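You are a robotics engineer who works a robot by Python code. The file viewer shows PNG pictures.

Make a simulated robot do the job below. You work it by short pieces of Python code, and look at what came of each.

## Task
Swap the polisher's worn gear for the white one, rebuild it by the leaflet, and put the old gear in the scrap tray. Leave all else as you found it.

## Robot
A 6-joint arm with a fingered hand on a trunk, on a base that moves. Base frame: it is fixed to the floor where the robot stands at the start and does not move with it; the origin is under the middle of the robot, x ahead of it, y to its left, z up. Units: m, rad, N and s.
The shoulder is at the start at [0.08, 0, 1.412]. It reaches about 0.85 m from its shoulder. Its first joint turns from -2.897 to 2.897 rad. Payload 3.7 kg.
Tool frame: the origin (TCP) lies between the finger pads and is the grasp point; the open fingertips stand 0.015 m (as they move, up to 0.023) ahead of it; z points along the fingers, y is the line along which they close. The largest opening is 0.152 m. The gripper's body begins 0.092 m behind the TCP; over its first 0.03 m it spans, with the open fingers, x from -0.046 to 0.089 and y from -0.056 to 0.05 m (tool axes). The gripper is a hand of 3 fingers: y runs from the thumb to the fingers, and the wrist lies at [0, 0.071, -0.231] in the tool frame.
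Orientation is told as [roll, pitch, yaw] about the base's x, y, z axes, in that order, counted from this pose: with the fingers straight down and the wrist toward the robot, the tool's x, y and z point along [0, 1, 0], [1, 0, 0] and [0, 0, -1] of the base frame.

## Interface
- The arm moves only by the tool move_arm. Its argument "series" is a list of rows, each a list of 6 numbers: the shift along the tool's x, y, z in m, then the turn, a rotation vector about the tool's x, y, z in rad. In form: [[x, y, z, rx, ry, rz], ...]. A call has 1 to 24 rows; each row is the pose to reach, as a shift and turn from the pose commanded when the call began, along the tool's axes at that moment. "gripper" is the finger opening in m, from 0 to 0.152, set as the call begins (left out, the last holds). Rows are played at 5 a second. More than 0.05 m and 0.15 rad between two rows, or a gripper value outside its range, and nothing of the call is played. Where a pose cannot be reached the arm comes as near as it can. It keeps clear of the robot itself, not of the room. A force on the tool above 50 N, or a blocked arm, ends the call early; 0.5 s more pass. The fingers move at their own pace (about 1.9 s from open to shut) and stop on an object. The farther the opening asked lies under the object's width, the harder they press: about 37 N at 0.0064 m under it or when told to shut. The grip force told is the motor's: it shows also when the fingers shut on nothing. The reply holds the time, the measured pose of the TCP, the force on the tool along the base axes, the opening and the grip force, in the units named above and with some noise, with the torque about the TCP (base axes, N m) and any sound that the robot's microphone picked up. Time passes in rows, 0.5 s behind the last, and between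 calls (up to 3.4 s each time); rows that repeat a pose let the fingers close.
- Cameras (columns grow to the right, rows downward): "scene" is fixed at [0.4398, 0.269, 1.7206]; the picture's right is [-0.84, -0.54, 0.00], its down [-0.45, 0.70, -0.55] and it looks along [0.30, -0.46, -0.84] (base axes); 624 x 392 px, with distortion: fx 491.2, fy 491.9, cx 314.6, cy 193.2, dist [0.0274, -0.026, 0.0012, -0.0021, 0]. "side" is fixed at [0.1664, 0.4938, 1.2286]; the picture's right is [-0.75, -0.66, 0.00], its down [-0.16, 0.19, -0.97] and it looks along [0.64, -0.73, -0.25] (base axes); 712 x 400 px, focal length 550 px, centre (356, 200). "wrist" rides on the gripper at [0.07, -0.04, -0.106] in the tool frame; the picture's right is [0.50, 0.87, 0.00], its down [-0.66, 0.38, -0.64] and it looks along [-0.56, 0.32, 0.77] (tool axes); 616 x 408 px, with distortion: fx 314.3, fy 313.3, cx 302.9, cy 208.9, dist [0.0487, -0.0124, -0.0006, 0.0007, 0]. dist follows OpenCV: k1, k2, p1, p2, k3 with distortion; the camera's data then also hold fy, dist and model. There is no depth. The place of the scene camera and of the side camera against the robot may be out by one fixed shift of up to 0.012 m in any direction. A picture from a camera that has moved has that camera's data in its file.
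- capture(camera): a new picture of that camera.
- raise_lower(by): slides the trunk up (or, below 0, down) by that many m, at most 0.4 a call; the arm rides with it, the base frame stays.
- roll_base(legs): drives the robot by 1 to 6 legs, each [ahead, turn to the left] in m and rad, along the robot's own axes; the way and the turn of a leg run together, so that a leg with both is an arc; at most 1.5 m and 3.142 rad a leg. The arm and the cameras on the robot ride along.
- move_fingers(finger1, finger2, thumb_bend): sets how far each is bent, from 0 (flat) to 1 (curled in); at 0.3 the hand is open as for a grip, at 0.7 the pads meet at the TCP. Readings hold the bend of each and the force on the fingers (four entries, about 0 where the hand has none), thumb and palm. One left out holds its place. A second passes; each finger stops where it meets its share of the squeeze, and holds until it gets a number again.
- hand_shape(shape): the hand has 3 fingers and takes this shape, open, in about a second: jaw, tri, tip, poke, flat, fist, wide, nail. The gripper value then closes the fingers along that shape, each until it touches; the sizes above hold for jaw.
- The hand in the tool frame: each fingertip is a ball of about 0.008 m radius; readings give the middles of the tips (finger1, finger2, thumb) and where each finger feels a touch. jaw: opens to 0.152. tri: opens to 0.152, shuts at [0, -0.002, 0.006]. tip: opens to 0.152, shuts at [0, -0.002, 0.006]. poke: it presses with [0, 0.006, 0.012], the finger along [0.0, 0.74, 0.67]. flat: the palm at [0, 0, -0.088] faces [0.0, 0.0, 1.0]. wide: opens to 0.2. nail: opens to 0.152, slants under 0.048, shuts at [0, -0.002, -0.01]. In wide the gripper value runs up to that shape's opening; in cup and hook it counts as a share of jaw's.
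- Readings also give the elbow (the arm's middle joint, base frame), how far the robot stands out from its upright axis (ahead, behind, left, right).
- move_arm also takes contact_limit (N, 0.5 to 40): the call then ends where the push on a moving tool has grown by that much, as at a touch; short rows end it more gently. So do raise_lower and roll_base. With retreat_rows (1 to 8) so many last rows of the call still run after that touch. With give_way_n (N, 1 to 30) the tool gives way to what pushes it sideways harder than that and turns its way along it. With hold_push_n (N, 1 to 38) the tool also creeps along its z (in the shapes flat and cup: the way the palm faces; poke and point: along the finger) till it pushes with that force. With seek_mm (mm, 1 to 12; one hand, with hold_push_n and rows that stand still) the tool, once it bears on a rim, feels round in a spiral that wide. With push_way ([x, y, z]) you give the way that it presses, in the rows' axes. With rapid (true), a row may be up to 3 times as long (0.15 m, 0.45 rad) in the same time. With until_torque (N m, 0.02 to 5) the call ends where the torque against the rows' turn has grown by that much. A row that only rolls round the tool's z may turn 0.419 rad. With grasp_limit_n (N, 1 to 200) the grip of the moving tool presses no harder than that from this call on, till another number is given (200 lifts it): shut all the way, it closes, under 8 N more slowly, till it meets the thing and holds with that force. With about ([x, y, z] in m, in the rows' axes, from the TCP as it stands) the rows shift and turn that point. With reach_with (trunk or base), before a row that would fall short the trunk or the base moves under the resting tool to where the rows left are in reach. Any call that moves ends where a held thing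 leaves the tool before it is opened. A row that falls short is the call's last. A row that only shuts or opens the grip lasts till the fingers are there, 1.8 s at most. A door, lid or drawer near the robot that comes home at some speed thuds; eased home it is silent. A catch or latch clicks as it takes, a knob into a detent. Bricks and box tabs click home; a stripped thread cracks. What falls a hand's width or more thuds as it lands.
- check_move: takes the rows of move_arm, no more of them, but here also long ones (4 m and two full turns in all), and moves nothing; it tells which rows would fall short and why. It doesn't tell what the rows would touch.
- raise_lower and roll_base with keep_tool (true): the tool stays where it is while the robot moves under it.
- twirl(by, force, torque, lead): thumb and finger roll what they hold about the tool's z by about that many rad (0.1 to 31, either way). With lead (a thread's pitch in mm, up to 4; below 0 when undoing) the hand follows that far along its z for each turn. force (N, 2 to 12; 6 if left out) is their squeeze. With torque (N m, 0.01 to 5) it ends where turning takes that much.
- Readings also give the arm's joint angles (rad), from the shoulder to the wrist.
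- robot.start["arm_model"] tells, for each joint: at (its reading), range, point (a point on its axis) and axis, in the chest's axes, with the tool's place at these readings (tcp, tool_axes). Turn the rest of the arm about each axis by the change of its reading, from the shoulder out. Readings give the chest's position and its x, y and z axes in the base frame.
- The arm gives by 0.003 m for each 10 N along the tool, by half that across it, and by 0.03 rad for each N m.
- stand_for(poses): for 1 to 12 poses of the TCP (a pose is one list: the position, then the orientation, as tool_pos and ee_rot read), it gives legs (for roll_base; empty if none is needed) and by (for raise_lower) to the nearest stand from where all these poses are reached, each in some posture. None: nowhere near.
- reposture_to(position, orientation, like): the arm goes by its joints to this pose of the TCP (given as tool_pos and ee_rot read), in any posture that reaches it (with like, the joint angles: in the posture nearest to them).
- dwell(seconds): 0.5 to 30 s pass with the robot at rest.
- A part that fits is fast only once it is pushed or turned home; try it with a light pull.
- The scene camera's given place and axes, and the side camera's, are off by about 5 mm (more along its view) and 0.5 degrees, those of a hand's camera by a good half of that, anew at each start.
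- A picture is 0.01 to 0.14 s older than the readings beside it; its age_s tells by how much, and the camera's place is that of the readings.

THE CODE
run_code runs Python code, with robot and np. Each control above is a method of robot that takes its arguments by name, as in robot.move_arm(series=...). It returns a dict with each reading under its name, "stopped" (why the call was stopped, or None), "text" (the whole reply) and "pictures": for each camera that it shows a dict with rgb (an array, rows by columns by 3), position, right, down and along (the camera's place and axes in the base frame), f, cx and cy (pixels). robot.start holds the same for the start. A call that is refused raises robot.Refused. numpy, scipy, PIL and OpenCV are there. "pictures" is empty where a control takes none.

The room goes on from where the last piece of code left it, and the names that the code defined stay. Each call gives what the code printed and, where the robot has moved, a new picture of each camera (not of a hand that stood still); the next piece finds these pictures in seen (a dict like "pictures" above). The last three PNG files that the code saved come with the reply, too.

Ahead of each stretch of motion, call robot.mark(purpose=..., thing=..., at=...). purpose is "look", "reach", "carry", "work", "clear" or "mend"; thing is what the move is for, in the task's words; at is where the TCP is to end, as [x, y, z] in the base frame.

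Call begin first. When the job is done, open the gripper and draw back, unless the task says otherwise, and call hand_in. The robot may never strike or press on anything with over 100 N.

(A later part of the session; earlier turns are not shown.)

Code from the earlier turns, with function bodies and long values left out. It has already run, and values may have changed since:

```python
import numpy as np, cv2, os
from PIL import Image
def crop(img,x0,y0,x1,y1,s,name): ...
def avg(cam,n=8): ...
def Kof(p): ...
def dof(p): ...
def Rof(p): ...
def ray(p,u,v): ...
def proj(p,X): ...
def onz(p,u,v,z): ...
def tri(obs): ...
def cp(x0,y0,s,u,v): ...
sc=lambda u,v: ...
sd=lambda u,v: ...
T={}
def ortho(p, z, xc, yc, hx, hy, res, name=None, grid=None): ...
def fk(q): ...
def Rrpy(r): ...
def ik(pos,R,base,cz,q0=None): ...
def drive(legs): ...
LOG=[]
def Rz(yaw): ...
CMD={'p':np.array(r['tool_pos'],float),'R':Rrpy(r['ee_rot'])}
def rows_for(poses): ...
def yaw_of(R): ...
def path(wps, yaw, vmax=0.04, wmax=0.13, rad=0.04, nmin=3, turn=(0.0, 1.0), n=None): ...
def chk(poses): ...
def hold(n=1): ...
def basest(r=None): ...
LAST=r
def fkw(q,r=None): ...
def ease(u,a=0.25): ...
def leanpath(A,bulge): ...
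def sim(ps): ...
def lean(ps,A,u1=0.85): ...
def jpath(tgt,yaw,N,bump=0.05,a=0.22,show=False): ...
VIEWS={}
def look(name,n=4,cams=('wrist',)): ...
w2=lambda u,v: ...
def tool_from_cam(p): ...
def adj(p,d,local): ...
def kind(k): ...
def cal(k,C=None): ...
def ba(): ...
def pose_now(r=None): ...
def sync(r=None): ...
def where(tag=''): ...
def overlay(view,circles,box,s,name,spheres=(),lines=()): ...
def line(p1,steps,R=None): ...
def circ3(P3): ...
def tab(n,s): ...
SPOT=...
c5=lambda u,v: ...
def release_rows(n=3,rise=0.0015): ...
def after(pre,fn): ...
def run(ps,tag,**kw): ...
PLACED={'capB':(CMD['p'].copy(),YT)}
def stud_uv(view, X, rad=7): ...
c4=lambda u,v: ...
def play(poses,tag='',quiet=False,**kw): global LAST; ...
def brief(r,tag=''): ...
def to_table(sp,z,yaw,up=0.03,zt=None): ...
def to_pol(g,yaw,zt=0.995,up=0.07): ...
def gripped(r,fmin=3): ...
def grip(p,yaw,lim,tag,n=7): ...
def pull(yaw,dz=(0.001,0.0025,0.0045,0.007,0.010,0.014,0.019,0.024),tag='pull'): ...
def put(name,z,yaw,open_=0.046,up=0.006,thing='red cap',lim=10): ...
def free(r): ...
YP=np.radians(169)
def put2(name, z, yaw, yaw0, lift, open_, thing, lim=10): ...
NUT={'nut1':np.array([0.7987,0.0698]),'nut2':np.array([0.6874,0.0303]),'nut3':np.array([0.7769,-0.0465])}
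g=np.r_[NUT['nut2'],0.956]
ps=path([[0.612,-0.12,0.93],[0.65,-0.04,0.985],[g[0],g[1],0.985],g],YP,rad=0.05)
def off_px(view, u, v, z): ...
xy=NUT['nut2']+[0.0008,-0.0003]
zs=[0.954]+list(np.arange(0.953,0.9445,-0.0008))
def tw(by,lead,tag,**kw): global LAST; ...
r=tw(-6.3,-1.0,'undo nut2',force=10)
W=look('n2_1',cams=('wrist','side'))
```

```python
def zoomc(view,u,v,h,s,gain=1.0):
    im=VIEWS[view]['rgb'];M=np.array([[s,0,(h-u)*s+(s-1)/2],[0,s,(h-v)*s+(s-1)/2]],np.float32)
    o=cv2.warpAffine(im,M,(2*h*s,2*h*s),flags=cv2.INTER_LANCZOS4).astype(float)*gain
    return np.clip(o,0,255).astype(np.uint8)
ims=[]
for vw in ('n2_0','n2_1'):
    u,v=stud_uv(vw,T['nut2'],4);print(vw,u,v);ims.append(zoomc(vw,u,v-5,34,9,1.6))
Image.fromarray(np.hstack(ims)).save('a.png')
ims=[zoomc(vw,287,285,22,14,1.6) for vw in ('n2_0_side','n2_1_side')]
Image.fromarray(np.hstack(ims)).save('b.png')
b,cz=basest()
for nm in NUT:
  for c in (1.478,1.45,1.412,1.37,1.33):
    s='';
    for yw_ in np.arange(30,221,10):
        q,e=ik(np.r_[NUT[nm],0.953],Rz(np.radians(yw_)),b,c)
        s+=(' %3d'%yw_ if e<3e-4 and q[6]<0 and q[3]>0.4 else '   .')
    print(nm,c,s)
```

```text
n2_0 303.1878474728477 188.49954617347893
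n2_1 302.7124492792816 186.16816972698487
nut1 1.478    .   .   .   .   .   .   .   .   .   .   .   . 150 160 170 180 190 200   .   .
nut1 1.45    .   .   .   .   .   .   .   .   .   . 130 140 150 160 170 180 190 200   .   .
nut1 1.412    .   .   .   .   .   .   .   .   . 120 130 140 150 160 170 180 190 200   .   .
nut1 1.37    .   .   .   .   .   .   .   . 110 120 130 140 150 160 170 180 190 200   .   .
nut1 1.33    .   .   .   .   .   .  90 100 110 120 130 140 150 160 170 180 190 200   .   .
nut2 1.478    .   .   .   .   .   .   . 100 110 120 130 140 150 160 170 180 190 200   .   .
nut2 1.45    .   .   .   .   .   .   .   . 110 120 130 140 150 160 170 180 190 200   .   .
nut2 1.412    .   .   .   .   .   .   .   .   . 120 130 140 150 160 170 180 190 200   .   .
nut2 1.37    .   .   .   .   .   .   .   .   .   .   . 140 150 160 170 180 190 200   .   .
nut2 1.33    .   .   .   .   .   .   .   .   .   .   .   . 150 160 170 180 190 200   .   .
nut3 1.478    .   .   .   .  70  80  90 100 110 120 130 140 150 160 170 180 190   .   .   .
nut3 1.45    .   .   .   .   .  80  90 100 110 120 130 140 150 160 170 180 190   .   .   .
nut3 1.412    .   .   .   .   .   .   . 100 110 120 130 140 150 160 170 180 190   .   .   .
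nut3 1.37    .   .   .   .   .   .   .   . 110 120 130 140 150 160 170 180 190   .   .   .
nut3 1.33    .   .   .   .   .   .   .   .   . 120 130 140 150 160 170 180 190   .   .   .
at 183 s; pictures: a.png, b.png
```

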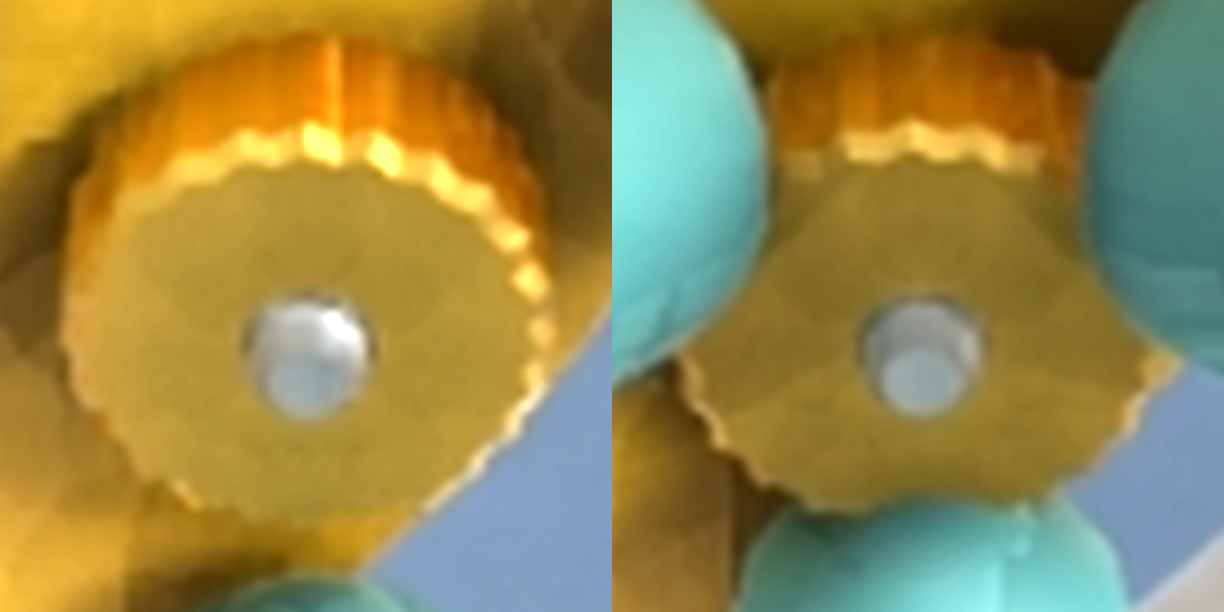

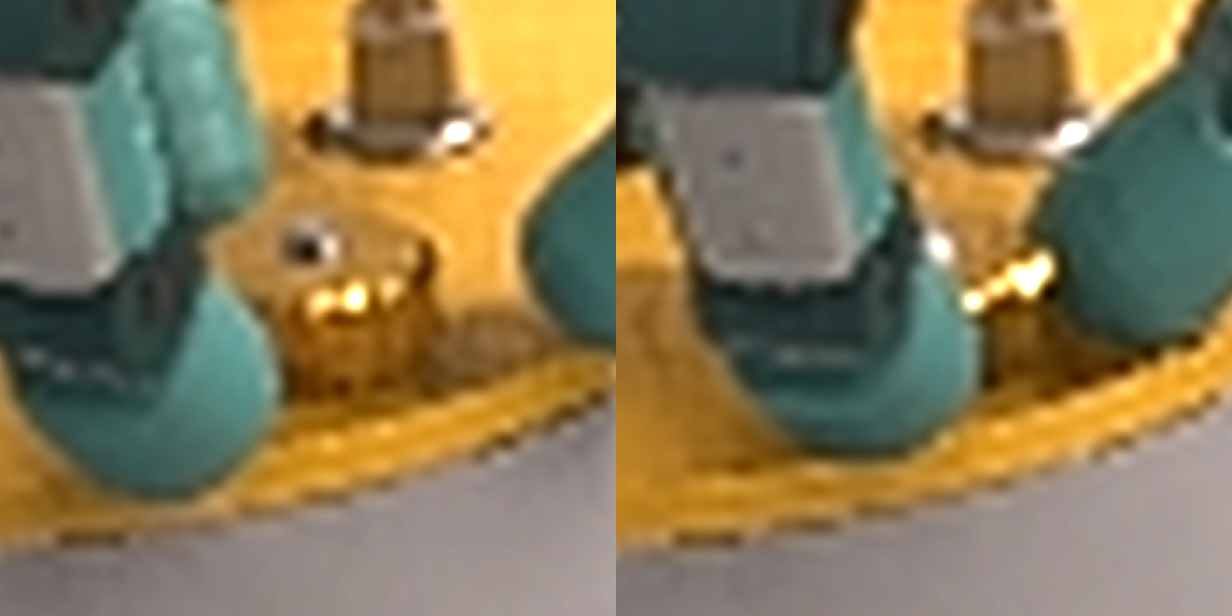

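```python
CMD['p']=np.array([0.6880,0.0303,0.9508]);CMD['R']=Rz(3.133)
p0=np.array([0.6880,0.0303,0.9505])
r=play([(p0,Rz(3.133))]*4,'hard grip',gripper=0.0,grasp_limit_n=30)
look('n2_2')
r=play([(p0,Rz(3.133+d)) for d in (0.06,0.13,0.13)],'turn')
look('n2_3')
ims=[]
for vw in ('n2_2','n2_3'):
    u,v=stud_uv(vw,T['nut2'],4);print(vw,u,v);ims.append(zoomc(vw,u,v-5,34,9,1.6))
Image.fromarray(np.hstack(ims)).save('a.png')
```

```text
hard grip t 184.5 pos [0.6872, 0.0311, 0.9498] rot [0.008, -0.006, 3.135] F [-0.3, 0.3, -2.5] T [-0.03, -0.01, -0.02] w 0.0235 g 30.0 ff [25.3, 25.1, 0.0, 0.1, 25.1, 0.0] stop None
   >> mean force: [-0.3, -0.6, -2.0]
   >> touch: [[0.0103, 0.0054, 0.0044], [-0.01, 0.0045, 0.0045], [0.0, -0.0124, 0.0048]]
    read-cmd mm [-0.8  0.8 -0.7] mrad [-8.  6.  2.] tips [[0.0135, 0.0078, 0.0055], [-0.0139, 0.0081, 0.0052], [-0.0006, -0.0169, 0.0051]]
turn t 185.2 pos [0.6872, 0.031, 0.9499] rot [0.01, -0.005, -3.018] F [-0.7, -0.4, -3.0] T [0.01, 0.02, -0.05] w 0.0235 g 30.2 ff [25.3, 25.6, 0.0, 0.0, 25.0, 0.0] stop None
   >> touch: [[0.01, 0.0062, 0.0053], [-0.0093, 0.0061, 0.005], [0.0002, -0.0116, 0.0054]]
    read-cmd mm [-0.8  0.7 -0.6] mrad [-11.   4.   2.] tips [[0.0135, 0.0078, 0.0055], [-0.0139, 0.0081, 0.0052], [-0.0006, -0.0169, 0.0051]]
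n2_2 302.89540179877565 187.03533828856885
n2_3 303.1732255033848 186.8516896260461
at 185 s; pictures: scene, wrist, side, a.png
```

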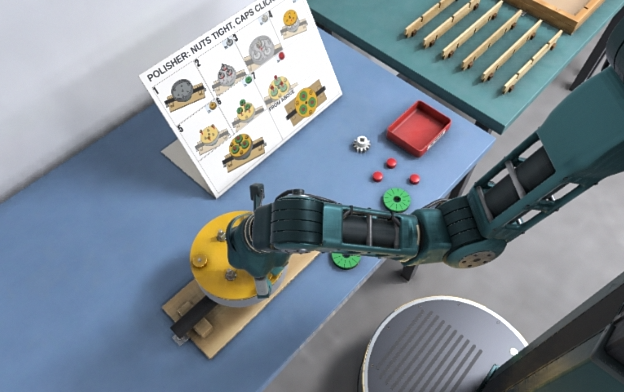

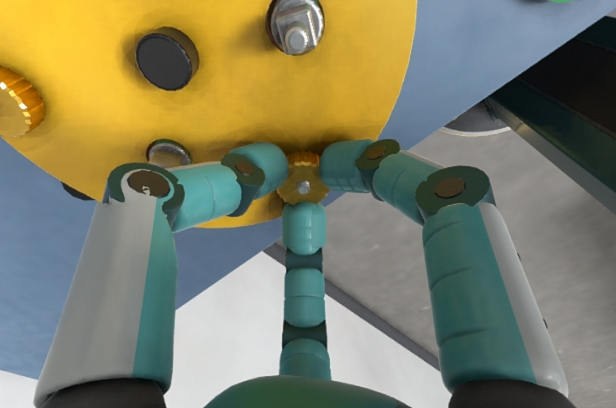

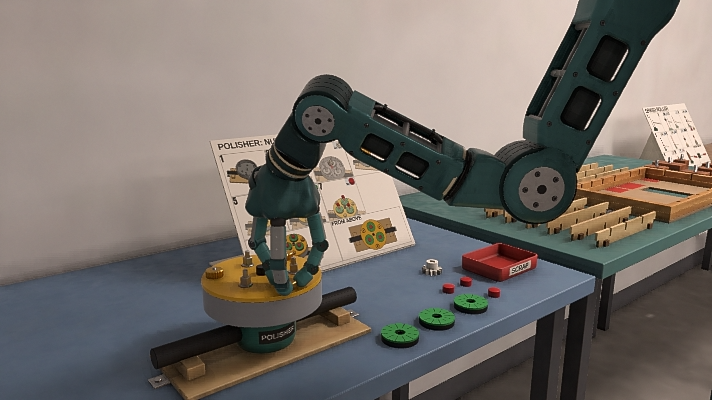

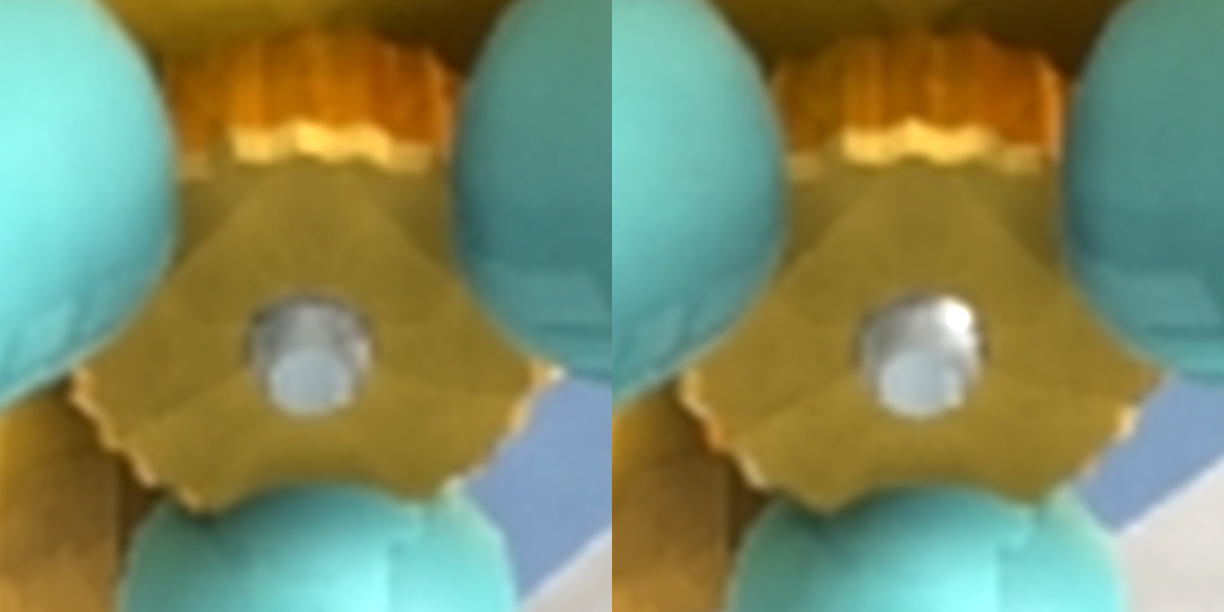

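```python
def yaw_now():
    y=yaw_of(CMD['R']);return y if y>0 else y+2*np.pi
def turn_rows(p,y0,y1,step=0.36):
    n=max(1,int(np.ceil(abs(y1-y0)/step)));return [(np.array(p,float),Rz(y0+(y1-y0)*(i+1)/n)) for i in range(n)]
def short(r,tag):
    print('%-9s'%tag,'t',r['clock'],'p',r['tool_pos'],'yaw %.0f'%(np.degrees(r['ee_rot'][2])%360),'F',r['contact_force'],'Tz',r['wrist_torque'][2],'w',r['grip_width'],'ff',[r['finger forces'][i] for i in (0,1,4)],'c',(circ3(r['fingertips'])[0]*1000).round(1),'r %.1f'%(circ3(r['fingertips'])[1]*1000),r['stopped'] or '',[l for l in r['text'].split('\n') if l.startswith(('heard','short','row','fell'))] or '')
def qplay(ps,tag,**kw):
    import io,contextlib
    with contextlib.redirect_stdout(io.StringIO()): r=play(ps,tag,**kw)
    short(r,tag);return r
def back(p,y1,opening=0.040):
    y0=yaw_now();return qplay([(CMD['p'].copy(),Rz(y0)),(np.array(p,float),Rz(y0))]+turn_rows(p,y0,y1),'back',gripper=opening)
def fwd(p,y1,lim=15,nh=4,**kw):
    y0=yaw_now();return qplay([(np.array(p,float),Rz(y0))]*nh+turn_rows(p,y0,y1),'fwd',gripper=0.0,grasp_limit_n=lim,**kw)
YA,YB=np.radians(125),np.radians(197)
r=qplay(turn_rows(p0,yaw_now(),YB),'fwd')
p0=np.array([0.6882,0.0303,0.951])
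for i in range(4):
    r=back(p0,YA);assert not r['stopped']
    if i==0: look('n2_4')
    r=fwd(p0,YB);assert not r['stopped']
look('n2_5')
ims=[]
for vw in ('n2_4','n2_5'):
    u,v=stud_uv(vw,T['nut2'],4);print(vw,u,v);ims.append(zoomc(vw,u,v-5,34,9,1.6))
Image.fromarray(np.hstack(ims)).save('a.png')
```

```text
fwd       t 185.9 p [0.6872, 0.0309, 0.95] yaw 197 F [0.1, 0.0, -2.8] Tz -0.01 w 0.0235 ff [25.7, 25.5, 24.9] c [-0.3 -0.7] r 16.2  
back      t 188.4 p [0.6874, 0.0332, 0.9513] yaw 125 F [0.6, 0.5, -0.4] Tz -0.03 w 0.0412 ff [0.0, 0.0, 0.0] c [-0.5 -0. ] r 28.2  
fwd       t 191.8 p [0.6866, 0.0313, 0.9497] yaw 198 F [-1.9, -1.6, 0.1] Tz -0.05 w 0.0217 ff [10.2, 9.9, 9.5] c [-0.3  0.3] r 17.8  
back      t 194.2 p [0.6871, 0.0318, 0.9499] yaw 125 F [0.4, 1.2, 0.4] Tz 0.01 w 0.0404 ff [0.1, 0.0, 0.0] c [0.  0.1] r 27.8  
fwd       t 196.9 p [0.6871, 0.0314, 0.9501] yaw 197 F [0.6, -2.6, 0.4] Tz 0.01 w 0.0185 ff [15.0, 12.8, 15.0] c [0.2 0.1] r 17.1  
back      t 199.5 p [0.687, 0.0318, 0.95] yaw 125 F [0.5, -0.5, -0.1] Tz 0.0 w 0.039 ff [0.0, 0.0, 0.1] c [0.3 0.4] r 28.4  
fwd       t 202.2 p [0.6873, 0.0315, 0.95] yaw 197 F [-0.9, -0.9, 0.1] Tz 0.02 w 0.0191 ff [12.2, 13.4, 13.3] c [ 1.  -0.5] r 16.5  
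back      t 205.0 p [0.6698, 0.0398, 0.9502] yaw 128 F [-30.6, 16.6, 2.8] Tz 1.37 w 0.0433 ff [0.1, 41.6, 11.4] c [-5.4 -1.8] r 31.2  
fwd       t 207.1 p [0.6859, 0.0342, 0.9556] yaw 197 F [-2.7, 2.3, 9.7] Tz -0.05 w 0.0274 ff [4.0, 8.1, 8.7] c [-2.6 -1.7] r 10.8  
n2_4 303.1352495971499 184.79072564495775
n2_5 308.6644680351238 176.35008877920424
at 207 s; pictures: scene, wrist, side, a.png
```

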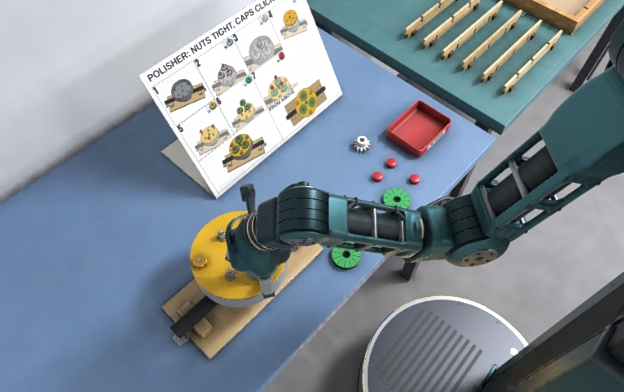

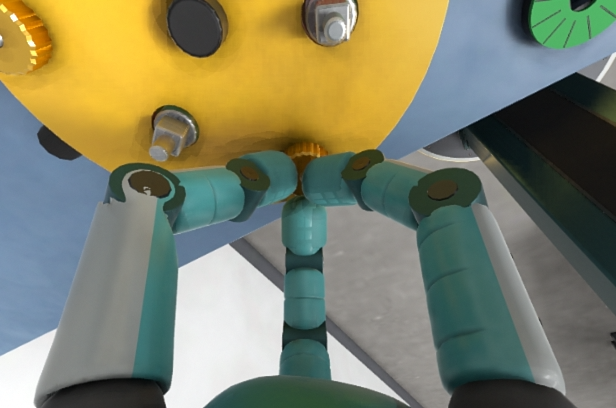

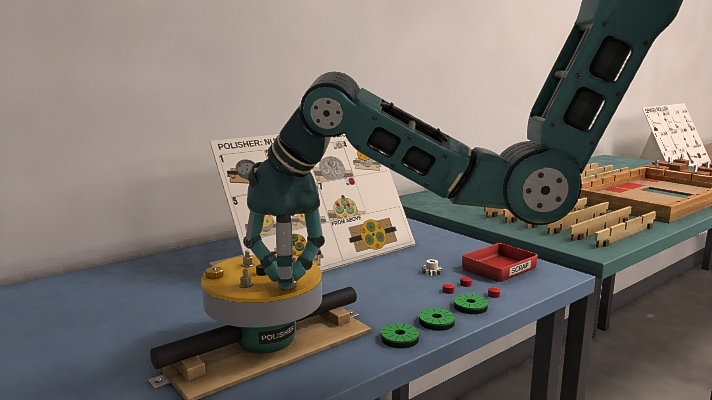

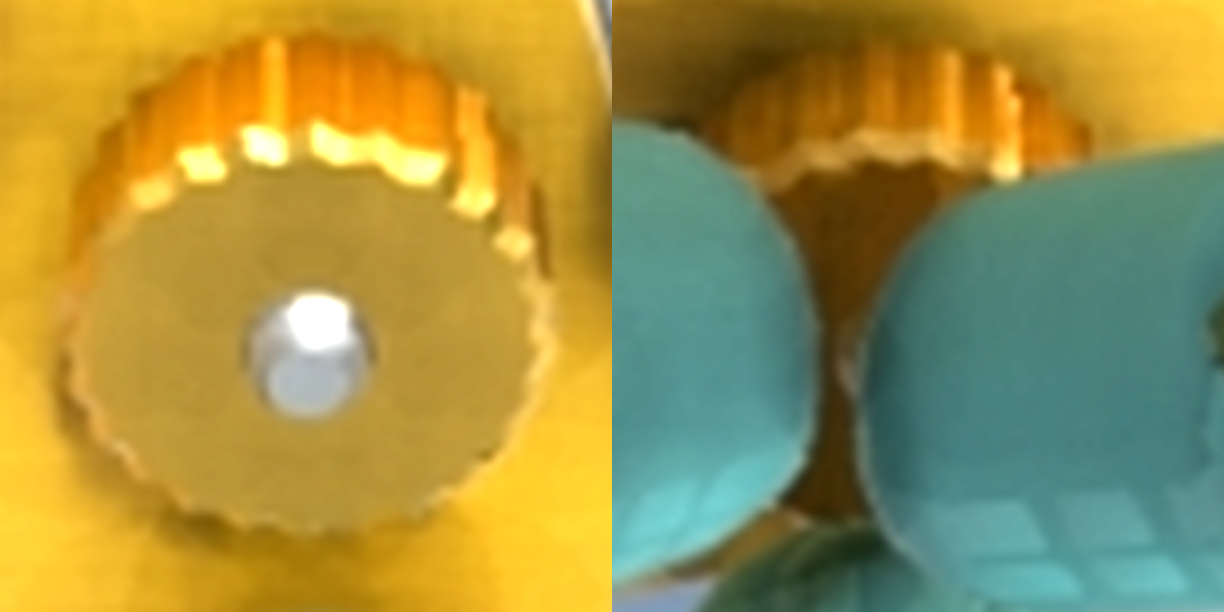

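```python
robot.mark(purpose='mend',thing='nut',at=[p0[0],p0[1],0.955])
ph=np.array([0.6882,0.0303,0.955])
r=qplay([(ph+[0,0,0.001],Rz(YB))]*3+[(ph,Rz(YB))],'open',gripper=0.040)
look('n2_6',cams=('wrist','side'))
ims=[]
for vw in ('n2_4','n2_6'):
    u,v=stud_uv(vw,T['nut2'],4);print(vw,u,v);ims.append(zoomc(vw,u,v-5,34,9,1.6))
Image.fromarray(np.hstack(ims)).save('a.png')
ims=[zoomc(vw,287,285,22,14,1.6) for vw in ('n2_0_side','n2_6_side')]
Image.fromarray(np.hstack(ims)).save('b.png')
```

```text
open      t 208.2 p [0.6866, 0.0325, 0.9539] yaw 197 F [0.1, 0.5, 1.1] Tz -0.04 w 0.0401 ff [0.0, 0.1, 0.0] c [ 0.2 -0.5] r 28.4  
n2_4 303.1352495971499 184.79072564495775
n2_6 304.35055635082904 180.57298819897682
at 208 s; pictures: scene, wrist, side, a.png, b.png
```

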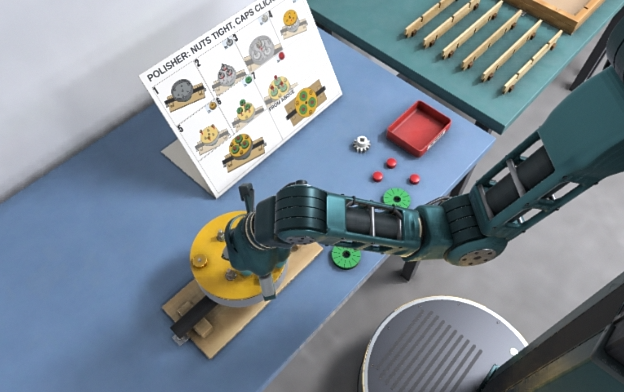

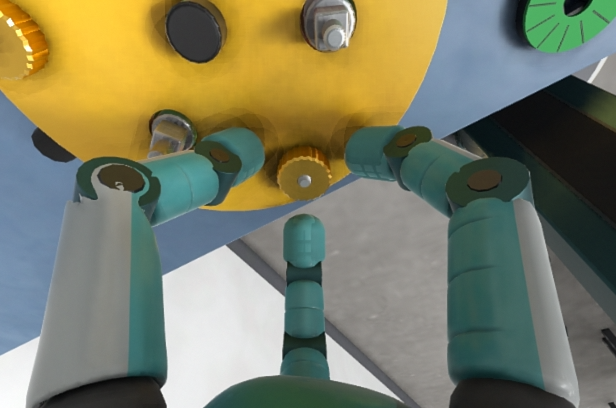

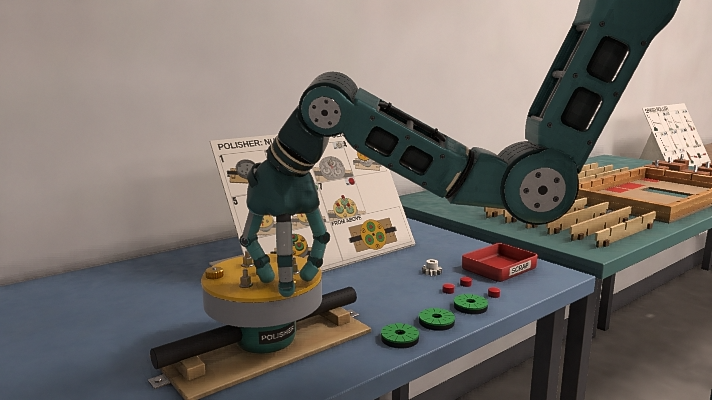

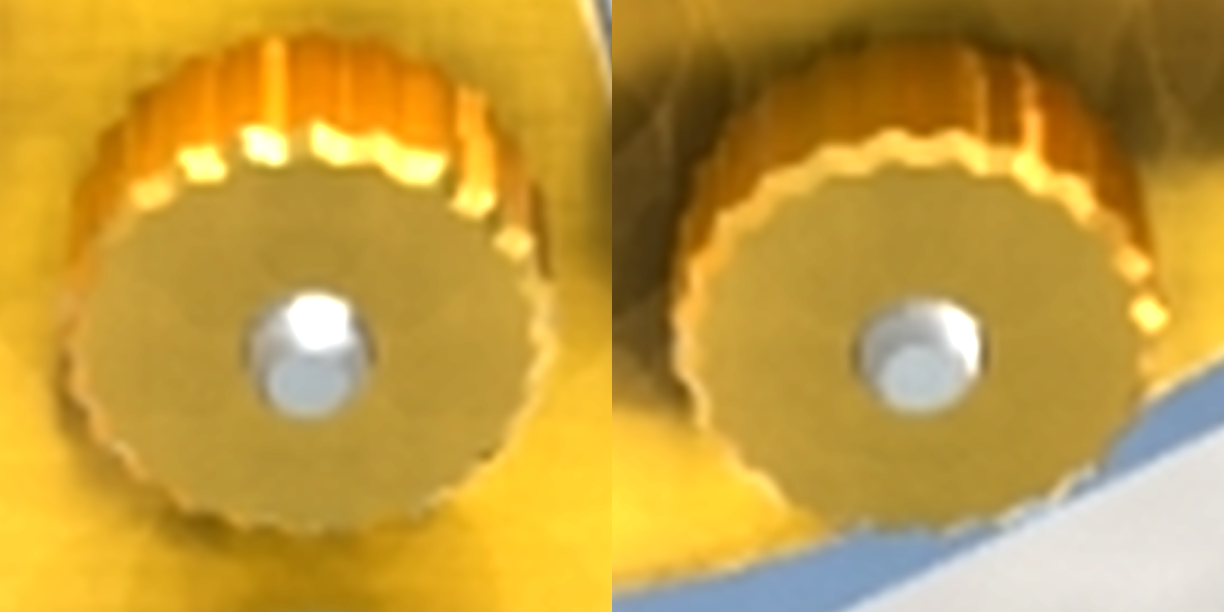

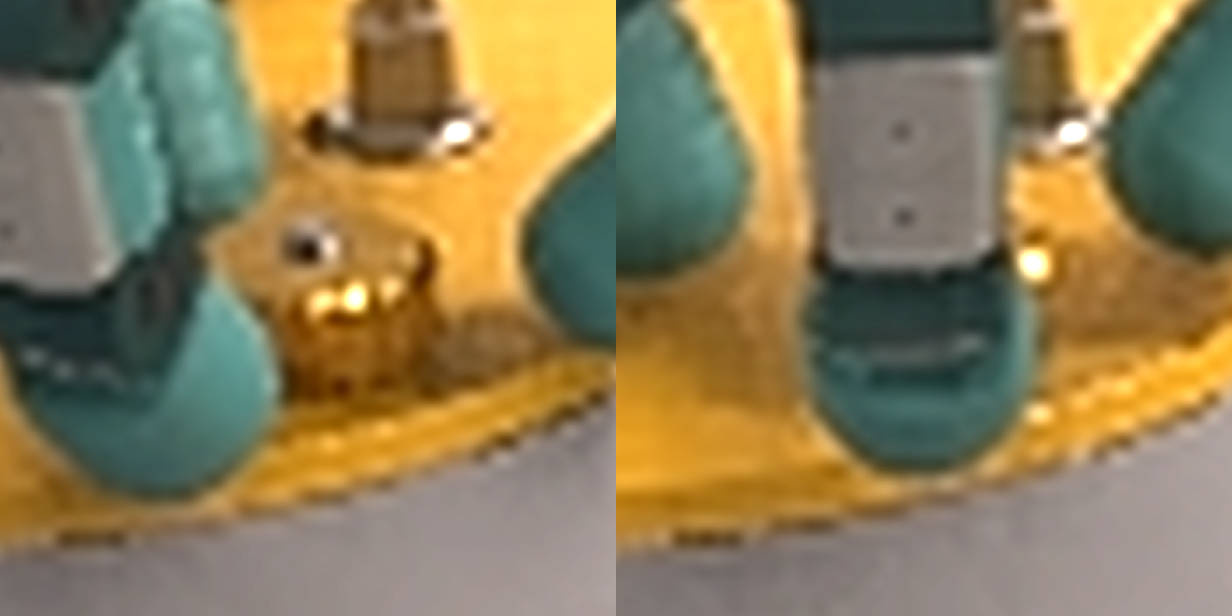

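```python
def back(p,y1,opening=0.038,lift=0.003):
    y0=yaw_now();p=np.array(p,float);pu=p+[0,0,lift]
    return qplay([(CMD['p'].copy(),Rz(y0)),(pu,Rz(y0))]+turn_rows(pu,y0,y1),'back',gripper=opening)
def fwd(p,y1,lim=12,nh=4,**kw):
    y0=yaw_now();return qplay([(np.array(p,float),Rz(y0))]*nh+turn_rows(p,y0,y1),'fwd',gripper=0.0,grasp_limit_n=lim,**kw)
def calm(r,F=8): return (not r['stopped']) and np.linalg.norm(r['contact_force'])<F
robot.mark(purpose='work',thing='nut',at=p0.tolist())
p0=np.array([0.6885,0.0297,0.9516])
r=qplay(turn_rows(ph,YB,YA),'back')
look('s0',cams=('wrist','side'))
for i in range(5):
    r=fwd(p0,YB);assert calm(r) and gripped(r,3)
    p0=p0+[0,0,0.00025]
    r=back(p0,YA);assert calm(r) and max(r['finger forces'])<2
    look('s%d'%(i+1),cams=('wrist','side'))
ims=[]
for vw in ('s0','s2','s5'):
    u,v=stud_uv(vw,T['nut2'],4);print(vw,u,v);ims.append(zoomc(vw,u,v-5,34,6,1.4))
Image.fromarray(np.hstack(ims)).save('a.png')
ims=[zoomc(vw,287,285,20,10,1.6) for vw in ('n2_0_side','s0_side','s5_side')]
Image.fromarray(np.hstack(ims)).save('b.png')
```

```text
back      t 209.5 p [0.6874, 0.032, 0.9558] yaw 125 F [0.7, -0.5, 0.3] Tz 0.02 w 0.0401 ff [0.1, 0.1, 0.0] c [ 0.2 -0.5] r 28.4  
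fwd       t 212.3 p [0.686, 0.0326, 0.9506] yaw 197 F [2.5, 1.8, 1.7] Tz -0.02 w 0.0199 ff [6.6, 6.6, 10.1] c [-0.2 -0.2] r 17.8  
back      t 215.4 p [0.6863, 0.0308, 0.9547] yaw 125 F [0.6, -0.2, -0.5] Tz 0.03 w 0.0378 ff [0.0, 0.0, 0.1] c [-1.1  0.3] r 27.1  
fwd       t 218.2 p [0.6878, 0.0317, 0.9511] yaw 197 F [-1.0, 1.9, 0.7] Tz -0.02 w 0.0217 ff [5.8, 7.3, 8.1] c [0.4 0.6] r 17.6  
back      t 220.7 p [0.6871, 0.0312, 0.9546] yaw 125 F [-0.4, 0.2, 0.5] Tz -0.01 w 0.038 ff [0.0, 0.1, 0.0] c [-1.  -0.2] r 27.0  
fwd       t 222.8 p [0.6885, 0.0322, 0.951] yaw 198 F [0.8, 0.4, -0.6] Tz -0.02 w 0.019 ff [9.5, 10.9, 9.7] c [-0.4  0.2] r 17.4  
back      t 226.0 p [0.6869, 0.0319, 0.9549] yaw 125 F [1.0, 0.3, 0.1] Tz -0.03 w 0.0373 ff [0.1, 0.0, 0.0] c [-1.6 -0.5] r 27.0  
fwd       t 228.8 p [0.6875, 0.0311, 0.952] yaw 197 F [0.8, 0.4, -2.3] Tz 0.02 w 0.0206 ff [9.7, 10.0, 10.0] c [0.4 0.4] r 17.6  
back      t 231.3 p [0.6884, 0.0314, 0.955] yaw 126 F [-0.5, -0.7, 0.3] Tz -0.02 w 0.0379 ff [0.1, 0.0, 0.0] c [ 0.1 -0.5] r 26.5  
fwd       t 233.3 p [0.6869, 0.0333, 0.9513] yaw 197 F [-3.1, 0.6, -0.3] Tz -0.01 w 0.0218 ff [10.3, 11.6, 9.8] c [ 0.4 -0.8] r 17.5  
back      t 236.4 p [0.6876, 0.0317, 0.9555] yaw 125 F [0.4, 0.1, 1.0] Tz 0.01 w 0.0389 ff [0.0, 0.0, 0.0] c [-0.3  0.3] r 27.8  
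s0 303.24549396042124 179.88427355529234
s2 304.9842257124612 183.0801654095242
s5 303.89570965497023 180.69133722574549
at 236 s; pictures: scene, wrist, side, a.png, b.png
```

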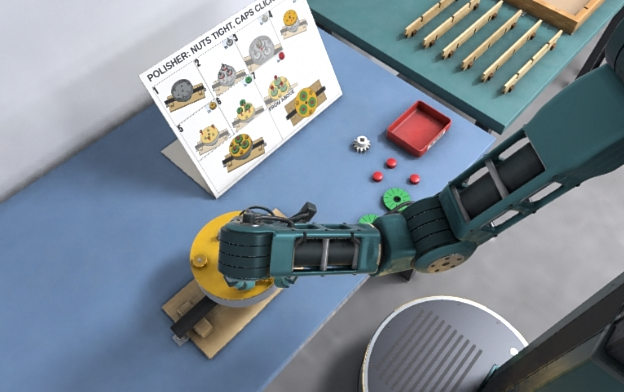

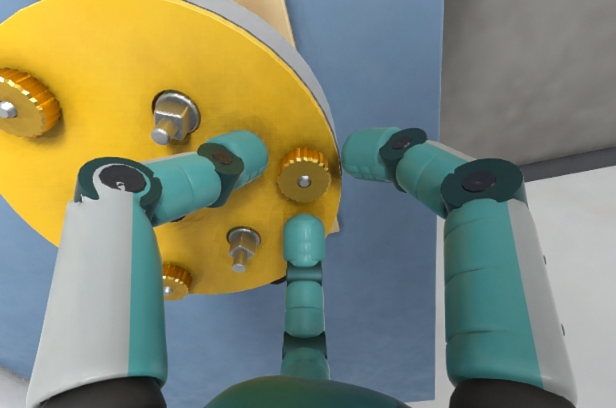

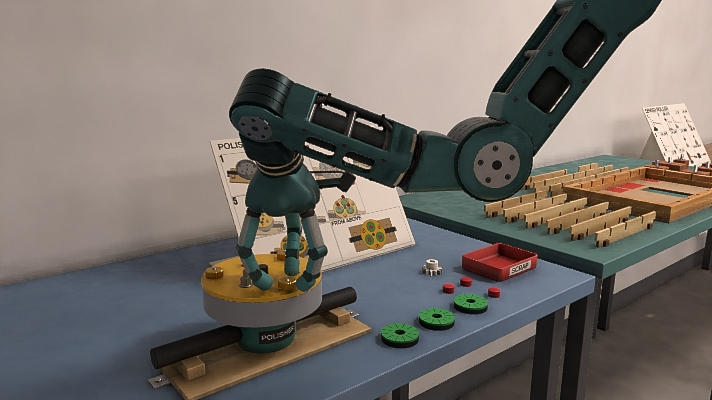

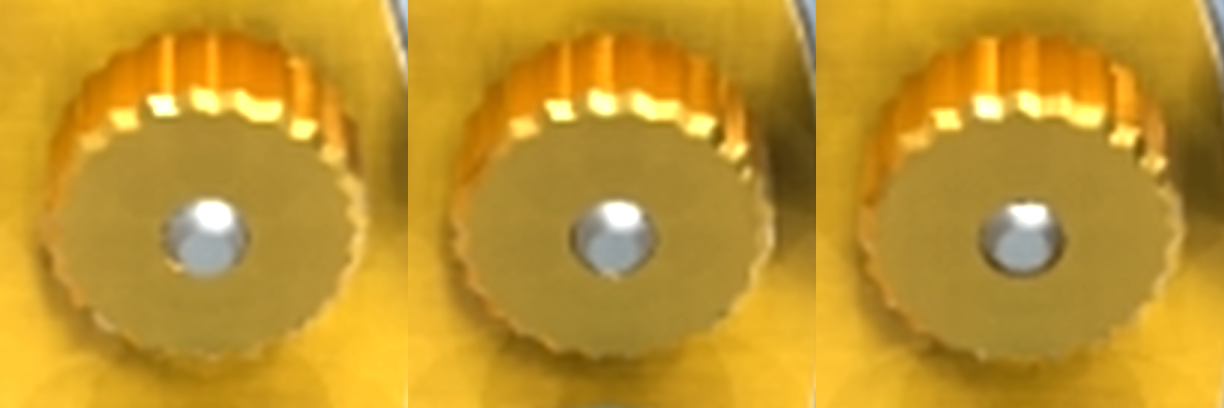

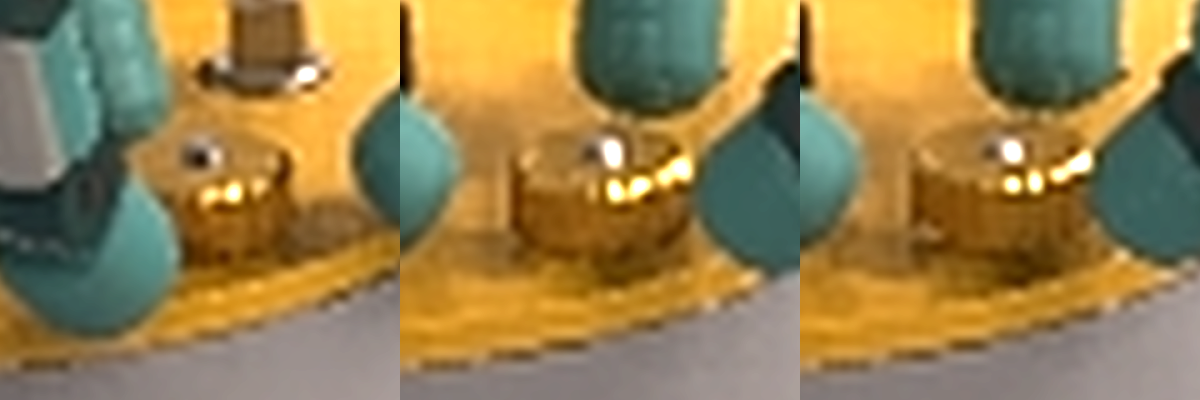

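```python
def fwd_pull(p,y1,lim=12,nh=4,dz=0.0025):
    y0=yaw_now();p=np.array(p,float)
    ps=[(p,Rz(y0))]*nh+turn_rows(p,y0,y1)+[(p+[0,0,dz],Rz(y1))]*2
    r=qplay(ps,'fwd',gripper=0.0,grasp_limit_n=lim);print('          mean',r.get('mean force'),'touch z',[t[2] if isinstance(t,list) else None for t in r.get('touch',[])])
    return r
YA,YB=np.radians(123),np.radians(199)
for i in range(3):
    r=fwd_pull(p0,YB);assert calm(r,14) and gripped(r,3)
    if r['mean force'][2]>-2: print('free?');break
    p0=p0+[0,0,0.0002]
    r=back(p0,YA);assert calm(r) and max(r['finger forces'])<2
look('s6',cams=('wrist','side'))
u,v=stud_uv('s6',T['nut2'],4);Image.fromarray(np.hstack([zoomc('s6',u,v-5,34,6,1.4),zoomc('s6_side',287,285,17,12,1.6)])).save('a.png')
```

```text
fwd       t 238.7 p [0.6867, 0.0311, 0.9513] yaw 199 F [0.0, -0.1, -4.7] Tz 0.0 w 0.0181 ff [10.3, 10.7, 11.3] c [0.  0.3] r 17.5  
          mean None touch z [0.0057, 0.0059, 0.006]
Traceback (most recent call last):
  File "code51", line 10, in <module>
    if r['mean force'][2]>-2: print('free?');break
       ~^^^^^^^^^^^^^^
KeyError: 'mean force'
at 239 s; pictures: scene, wrist, side
```

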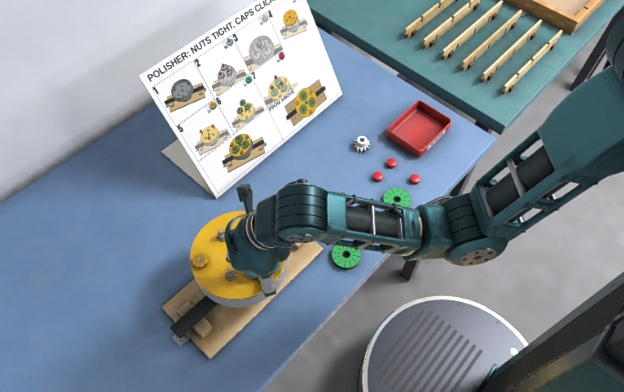

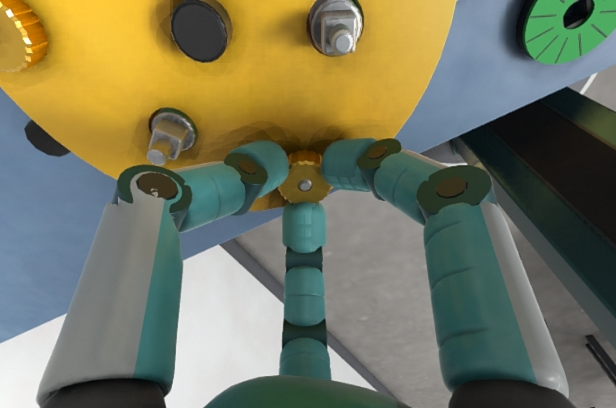

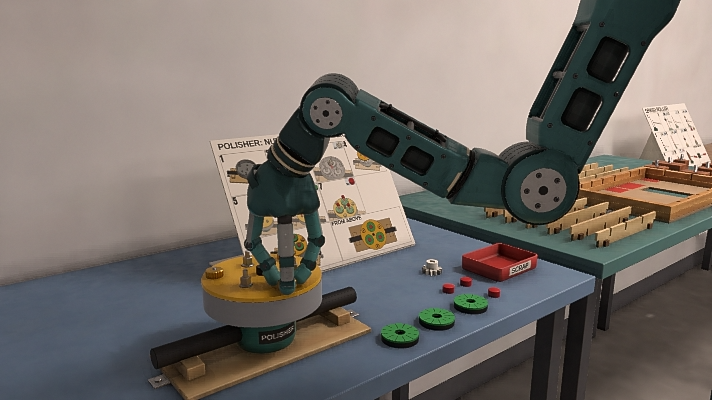

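```python
def fwd_pull(p,y1,lim=12,nh=4,dz=0.0028):
    y0=yaw_now();p=np.array(p,float)
    ps=[(p,Rz(y0))]*nh+turn_rows(p,y0,y1)+[(p+[0,0,dz],Rz(y1))]
    return qplay(ps,'fwd',gripper=0.0,grasp_limit_n=lim)
turned=17+8*72+76
p0=np.array([0.6885,0.0297,0.9526]);isfree=False
for i in range(10):
    r=back(p0,YA);assert calm(r) and max(r['finger forces'])<2
    r=fwd_pull(p0,YB);assert calm(r,14) and gripped(r,3)
    turned+=76
    if r['contact_force'][2]>-2: print('free?',turned);isfree=True;break
    p0=p0+[0,0,0.00012]
print(turned/360)
look('s6',cams=('wrist','side'))
Image.fromarray(np.hstack([zoomc('s6',304,182,34,6,1.4),zoomc('s6_side',287,285,17,12,1.6)])).save('a.png')
```

```text
back      t 241.8 p [0.6866, 0.0322, 0.9536] yaw 123 F [0.0, 0.0, -0.3] Tz 0.02 w 0.0361 ff [0.0, 0.1, 0.1] c [-0.1  0.5] r 27.4  
fwd       t 243.9 p [0.689, 0.0319, 0.952] yaw 199 F [2.4, 2.5, -4.1] Tz -0.02 w 0.0176 ff [9.3, 10.8, 11.8] c [0.5 0.8] r 17.5  
back      t 247.2 p [0.6869, 0.0314, 0.9539] yaw 123 F [-0.3, -0.6, 0.5] Tz -0.02 w 0.0386 ff [0.0, 0.0, 0.0] c [0.5 0.1] r 28.1  
fwd       t 249.3 p [0.6866, 0.0312, 0.9521] yaw 199 F [2.2, 0.8, -5.8] Tz 0.0 w 0.0202 ff [9.3, 9.1, 10.3] c [0.1 0.7] r 17.5  
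back      t 252.3 p [0.6888, 0.0313, 0.9557] yaw 123 F [0.1, -0.5, 0.8] Tz -0.04 w 0.0384 ff [0.1, 0.0, 0.0] c [ 0.1 -0.8] r 26.8  
fwd       t 254.5 p [0.6878, 0.0318, 0.9519] yaw 199 F [0.5, 0.0, -6.6] Tz -0.02 w 0.0213 ff [10.0, 9.3, 9.3] c [-0.2  0.4] r 17.6  
back      t 257.4 p [0.6864, 0.033, 0.9551] yaw 123 F [0.2, -0.3, 0.2] Tz -0.02 w 0.0379 ff [0.0, 0.0, 0.1] c [-0.1  0.9] r 27.4  
fwd       t 259.6 p [0.6863, 0.0315, 0.9519] yaw 199 F [-1.1, 0.5, -3.5] Tz 0.01 w 0.0205 ff [9.3, 10.0, 10.7] c [-0.2 -0. ] r 17.5  
back      t 262.3 p [0.6875, 0.0324, 0.9558] yaw 123 F [0.6, -0.7, 0.3] Tz 0.02 w 0.037 ff [0.0, 0.1, 0.0] c [-0.3 -0.4] r 27.0  
fwd       t 264.5 p [0.6873, 0.0324, 0.9553] yaw 200 F [1.3, -0.2, -0.7] Tz 0.02 w 0.0194 ff [8.1, 8.8, 8.9] c [0.7 0.5] r 17.5  
free? 1049
2.9138888888888888
at 264 s; pictures: scene, wrist, side, a.png
```

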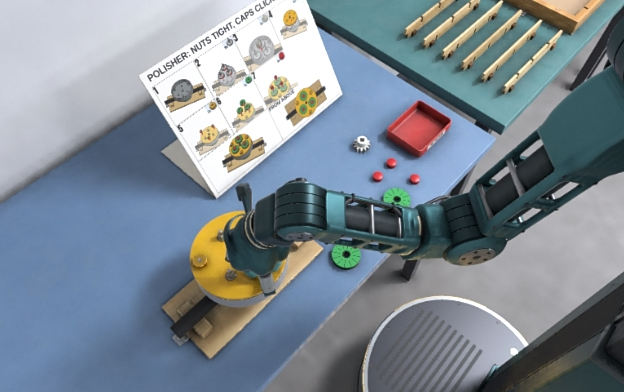

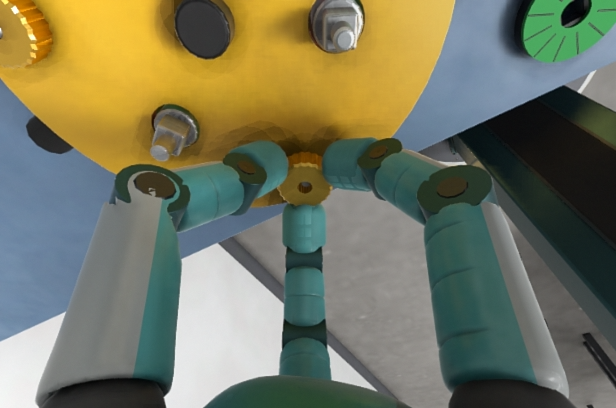

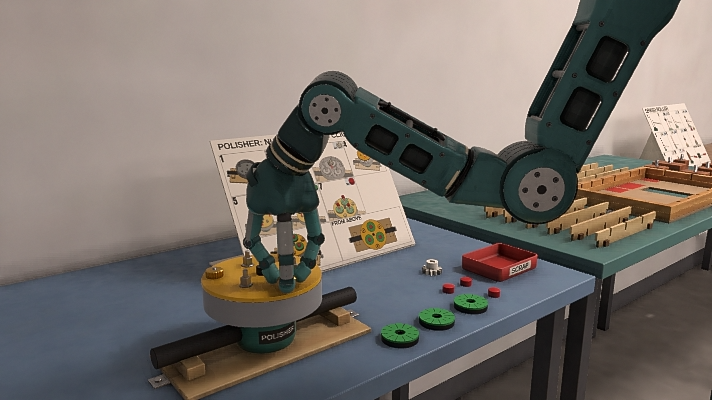

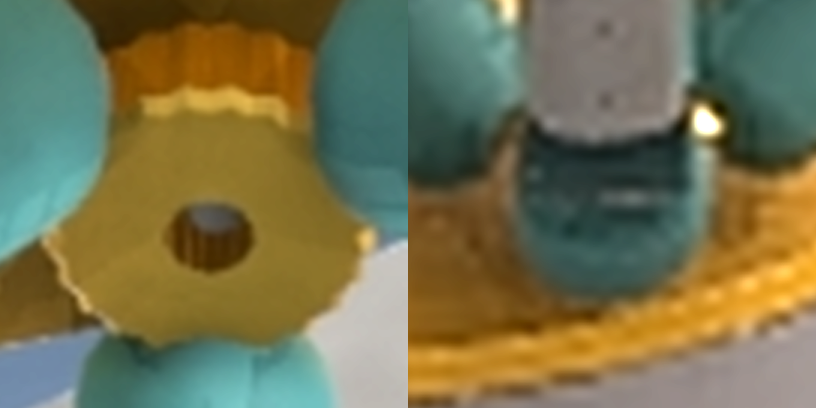

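```python
SPOT['nut2']=np.array([0.668,-0.226]);SPOT['nut3']=np.array([0.660,-0.278]);SPOT['nut1']=np.array([0.712,-0.335]);SPOT['lid']=np.array([0.79,-0.245])
def put3(name,z,yaw,lift,open_,thing,lim=10,up=0.02):
    sp=SPOT[name];p0=CMD['p'].copy()
    pre=[(p0+[0,0,d],CMD['R'].copy()) for d in lift]
    ps=after(pre,lambda:to_table(sp,z,yaw,up))
    assert len(ps)<=24,len(ps)
    robot.mark(purpose='carry',thing=thing,at=[sp[0],sp[1],z])
    r=run(ps,'carry '+name,grasp_limit_n=lim);assert not r['stopped'] and gripped(r,2)
    robot.mark(purpose='clear',thing=thing,at=[sp[0],sp[1],z+0.002])
    r=play(release_rows(3,0.002),'release',gripper=open_)
    look('put_'+name);PLACED[name]=(CMD['p'].copy(),yaw,'put_'+name)
    return r
r=put3('nut2',0.8365,np.radians(115),(0.002,0.006,0.012),0.044,'nut',12);assert free(r)
Image.fromarray(VIEWS['put_nut2']['rgb']).resize((924,612),Image.LANCZOS).save('a.png')
look('e3',cams=('scene','side'),n=6);crop(VIEWS['e3_side']['rgb'],195,235,330,320,8,'c.png')
```

```text
Traceback (most recent call last):
  File "code53", line 14, in <module>
    r=put3('nut2',0.8365,np.radians(115),(0.002,0.006,0.012),0.044,'nut',12);assert free(r)
  File "code53", line 7, in put3
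    assert len(ps)<=24,len(ps)
           ^^^^^^^^^^^
AssertionError: 27
at 264 s; pictures: none, as the robot has not moved
```

```python
def to_table(sp,z,yaw,up=0.03,zt=None):
    p=CMD['p'];zt=zt or p[2]+up
    mid=np.array([0.5*(p[0]+sp[0]),min(-0.10,0.35*p[1]+0.65*sp[1]),zt-0.005]) if sp[1]<-0.2 else np.array([0.3*p[0]+0.7*sp[0],0.3*p[1]+0.7*sp[1],zt-0.003])
    ps=path([[p[0],p[1],zt],mid,[sp[0],sp[1],z+0.075],[sp[0],sp[1],z+0.004]],yaw,rad=0.05,turn=(0.04,0.9),wmax=0.142)
    return ps[:22]+[(np.r_[sp,z+0.0015],ps[-1][1]),(np.r_[sp,z],ps[-1][1])]
r=put3('nut2',0.8365,np.radians(115),(0.002,0.006,0.012),0.044,'nut',12);assert free(r)
Image.fromarray(VIEWS['put_nut2']['rgb']).resize((924,612),Image.LANCZOS).save('a.png')
look('e3',cams=('scene','side'),n=6);crop(VIEWS['e3_side']['rgb'],195,235,330,320,8,'c.png')
```

```text
n 22 err 0.0 q6min -1.7 q7 -2.86 -1.84 elbow 1.66 step 0.029 0.139
carry nut2 t 269.3 pos [0.668, -0.2261, 0.8389] rot [0.006, 0.008, 2.014] F [0.2, 0.5, -0.7] T [0.01, 0.02, -0.01] w 0.0184 g 8.3 ff [7.6, 8.6, 0.0, 0.0, 8.6, 0.0] stop None
   >> touch: [[0.0109, 0.0056, 0.0056], [-0.0106, 0.0057, 0.0071], [-0.002, -0.012, 0.0062]]
    read-cmd mm [ 0.  -0.1  2.4] mrad [-10.   2.   7.] tips [[0.0159, 0.0092, 0.0062], [-0.0152, 0.0093, 0.0074], [-0.0001, -0.017, 0.0061]]
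release t 271.4 pos [0.6661, -0.2242, 0.8413] rot [0.006, 0.008, 2.014] F [-0.1, 0.0, 0.3] T [0.02, 0.0, -0.01] w 0.0428 g 0.1 ff [0.0, 0.0, 0.0, 0.1, 0.0, 0.0] stop None
    read-cmd mm [-1.9  1.8  2.8] mrad [-10.   2.   7.] tips [[0.0255, 0.0157, 0.0055], [-0.0261, 0.0163, 0.007], [-0.0001, -0.0305, 0.006]]
at 271 s; pictures: scene, wrist, side, a.png, c.png
```

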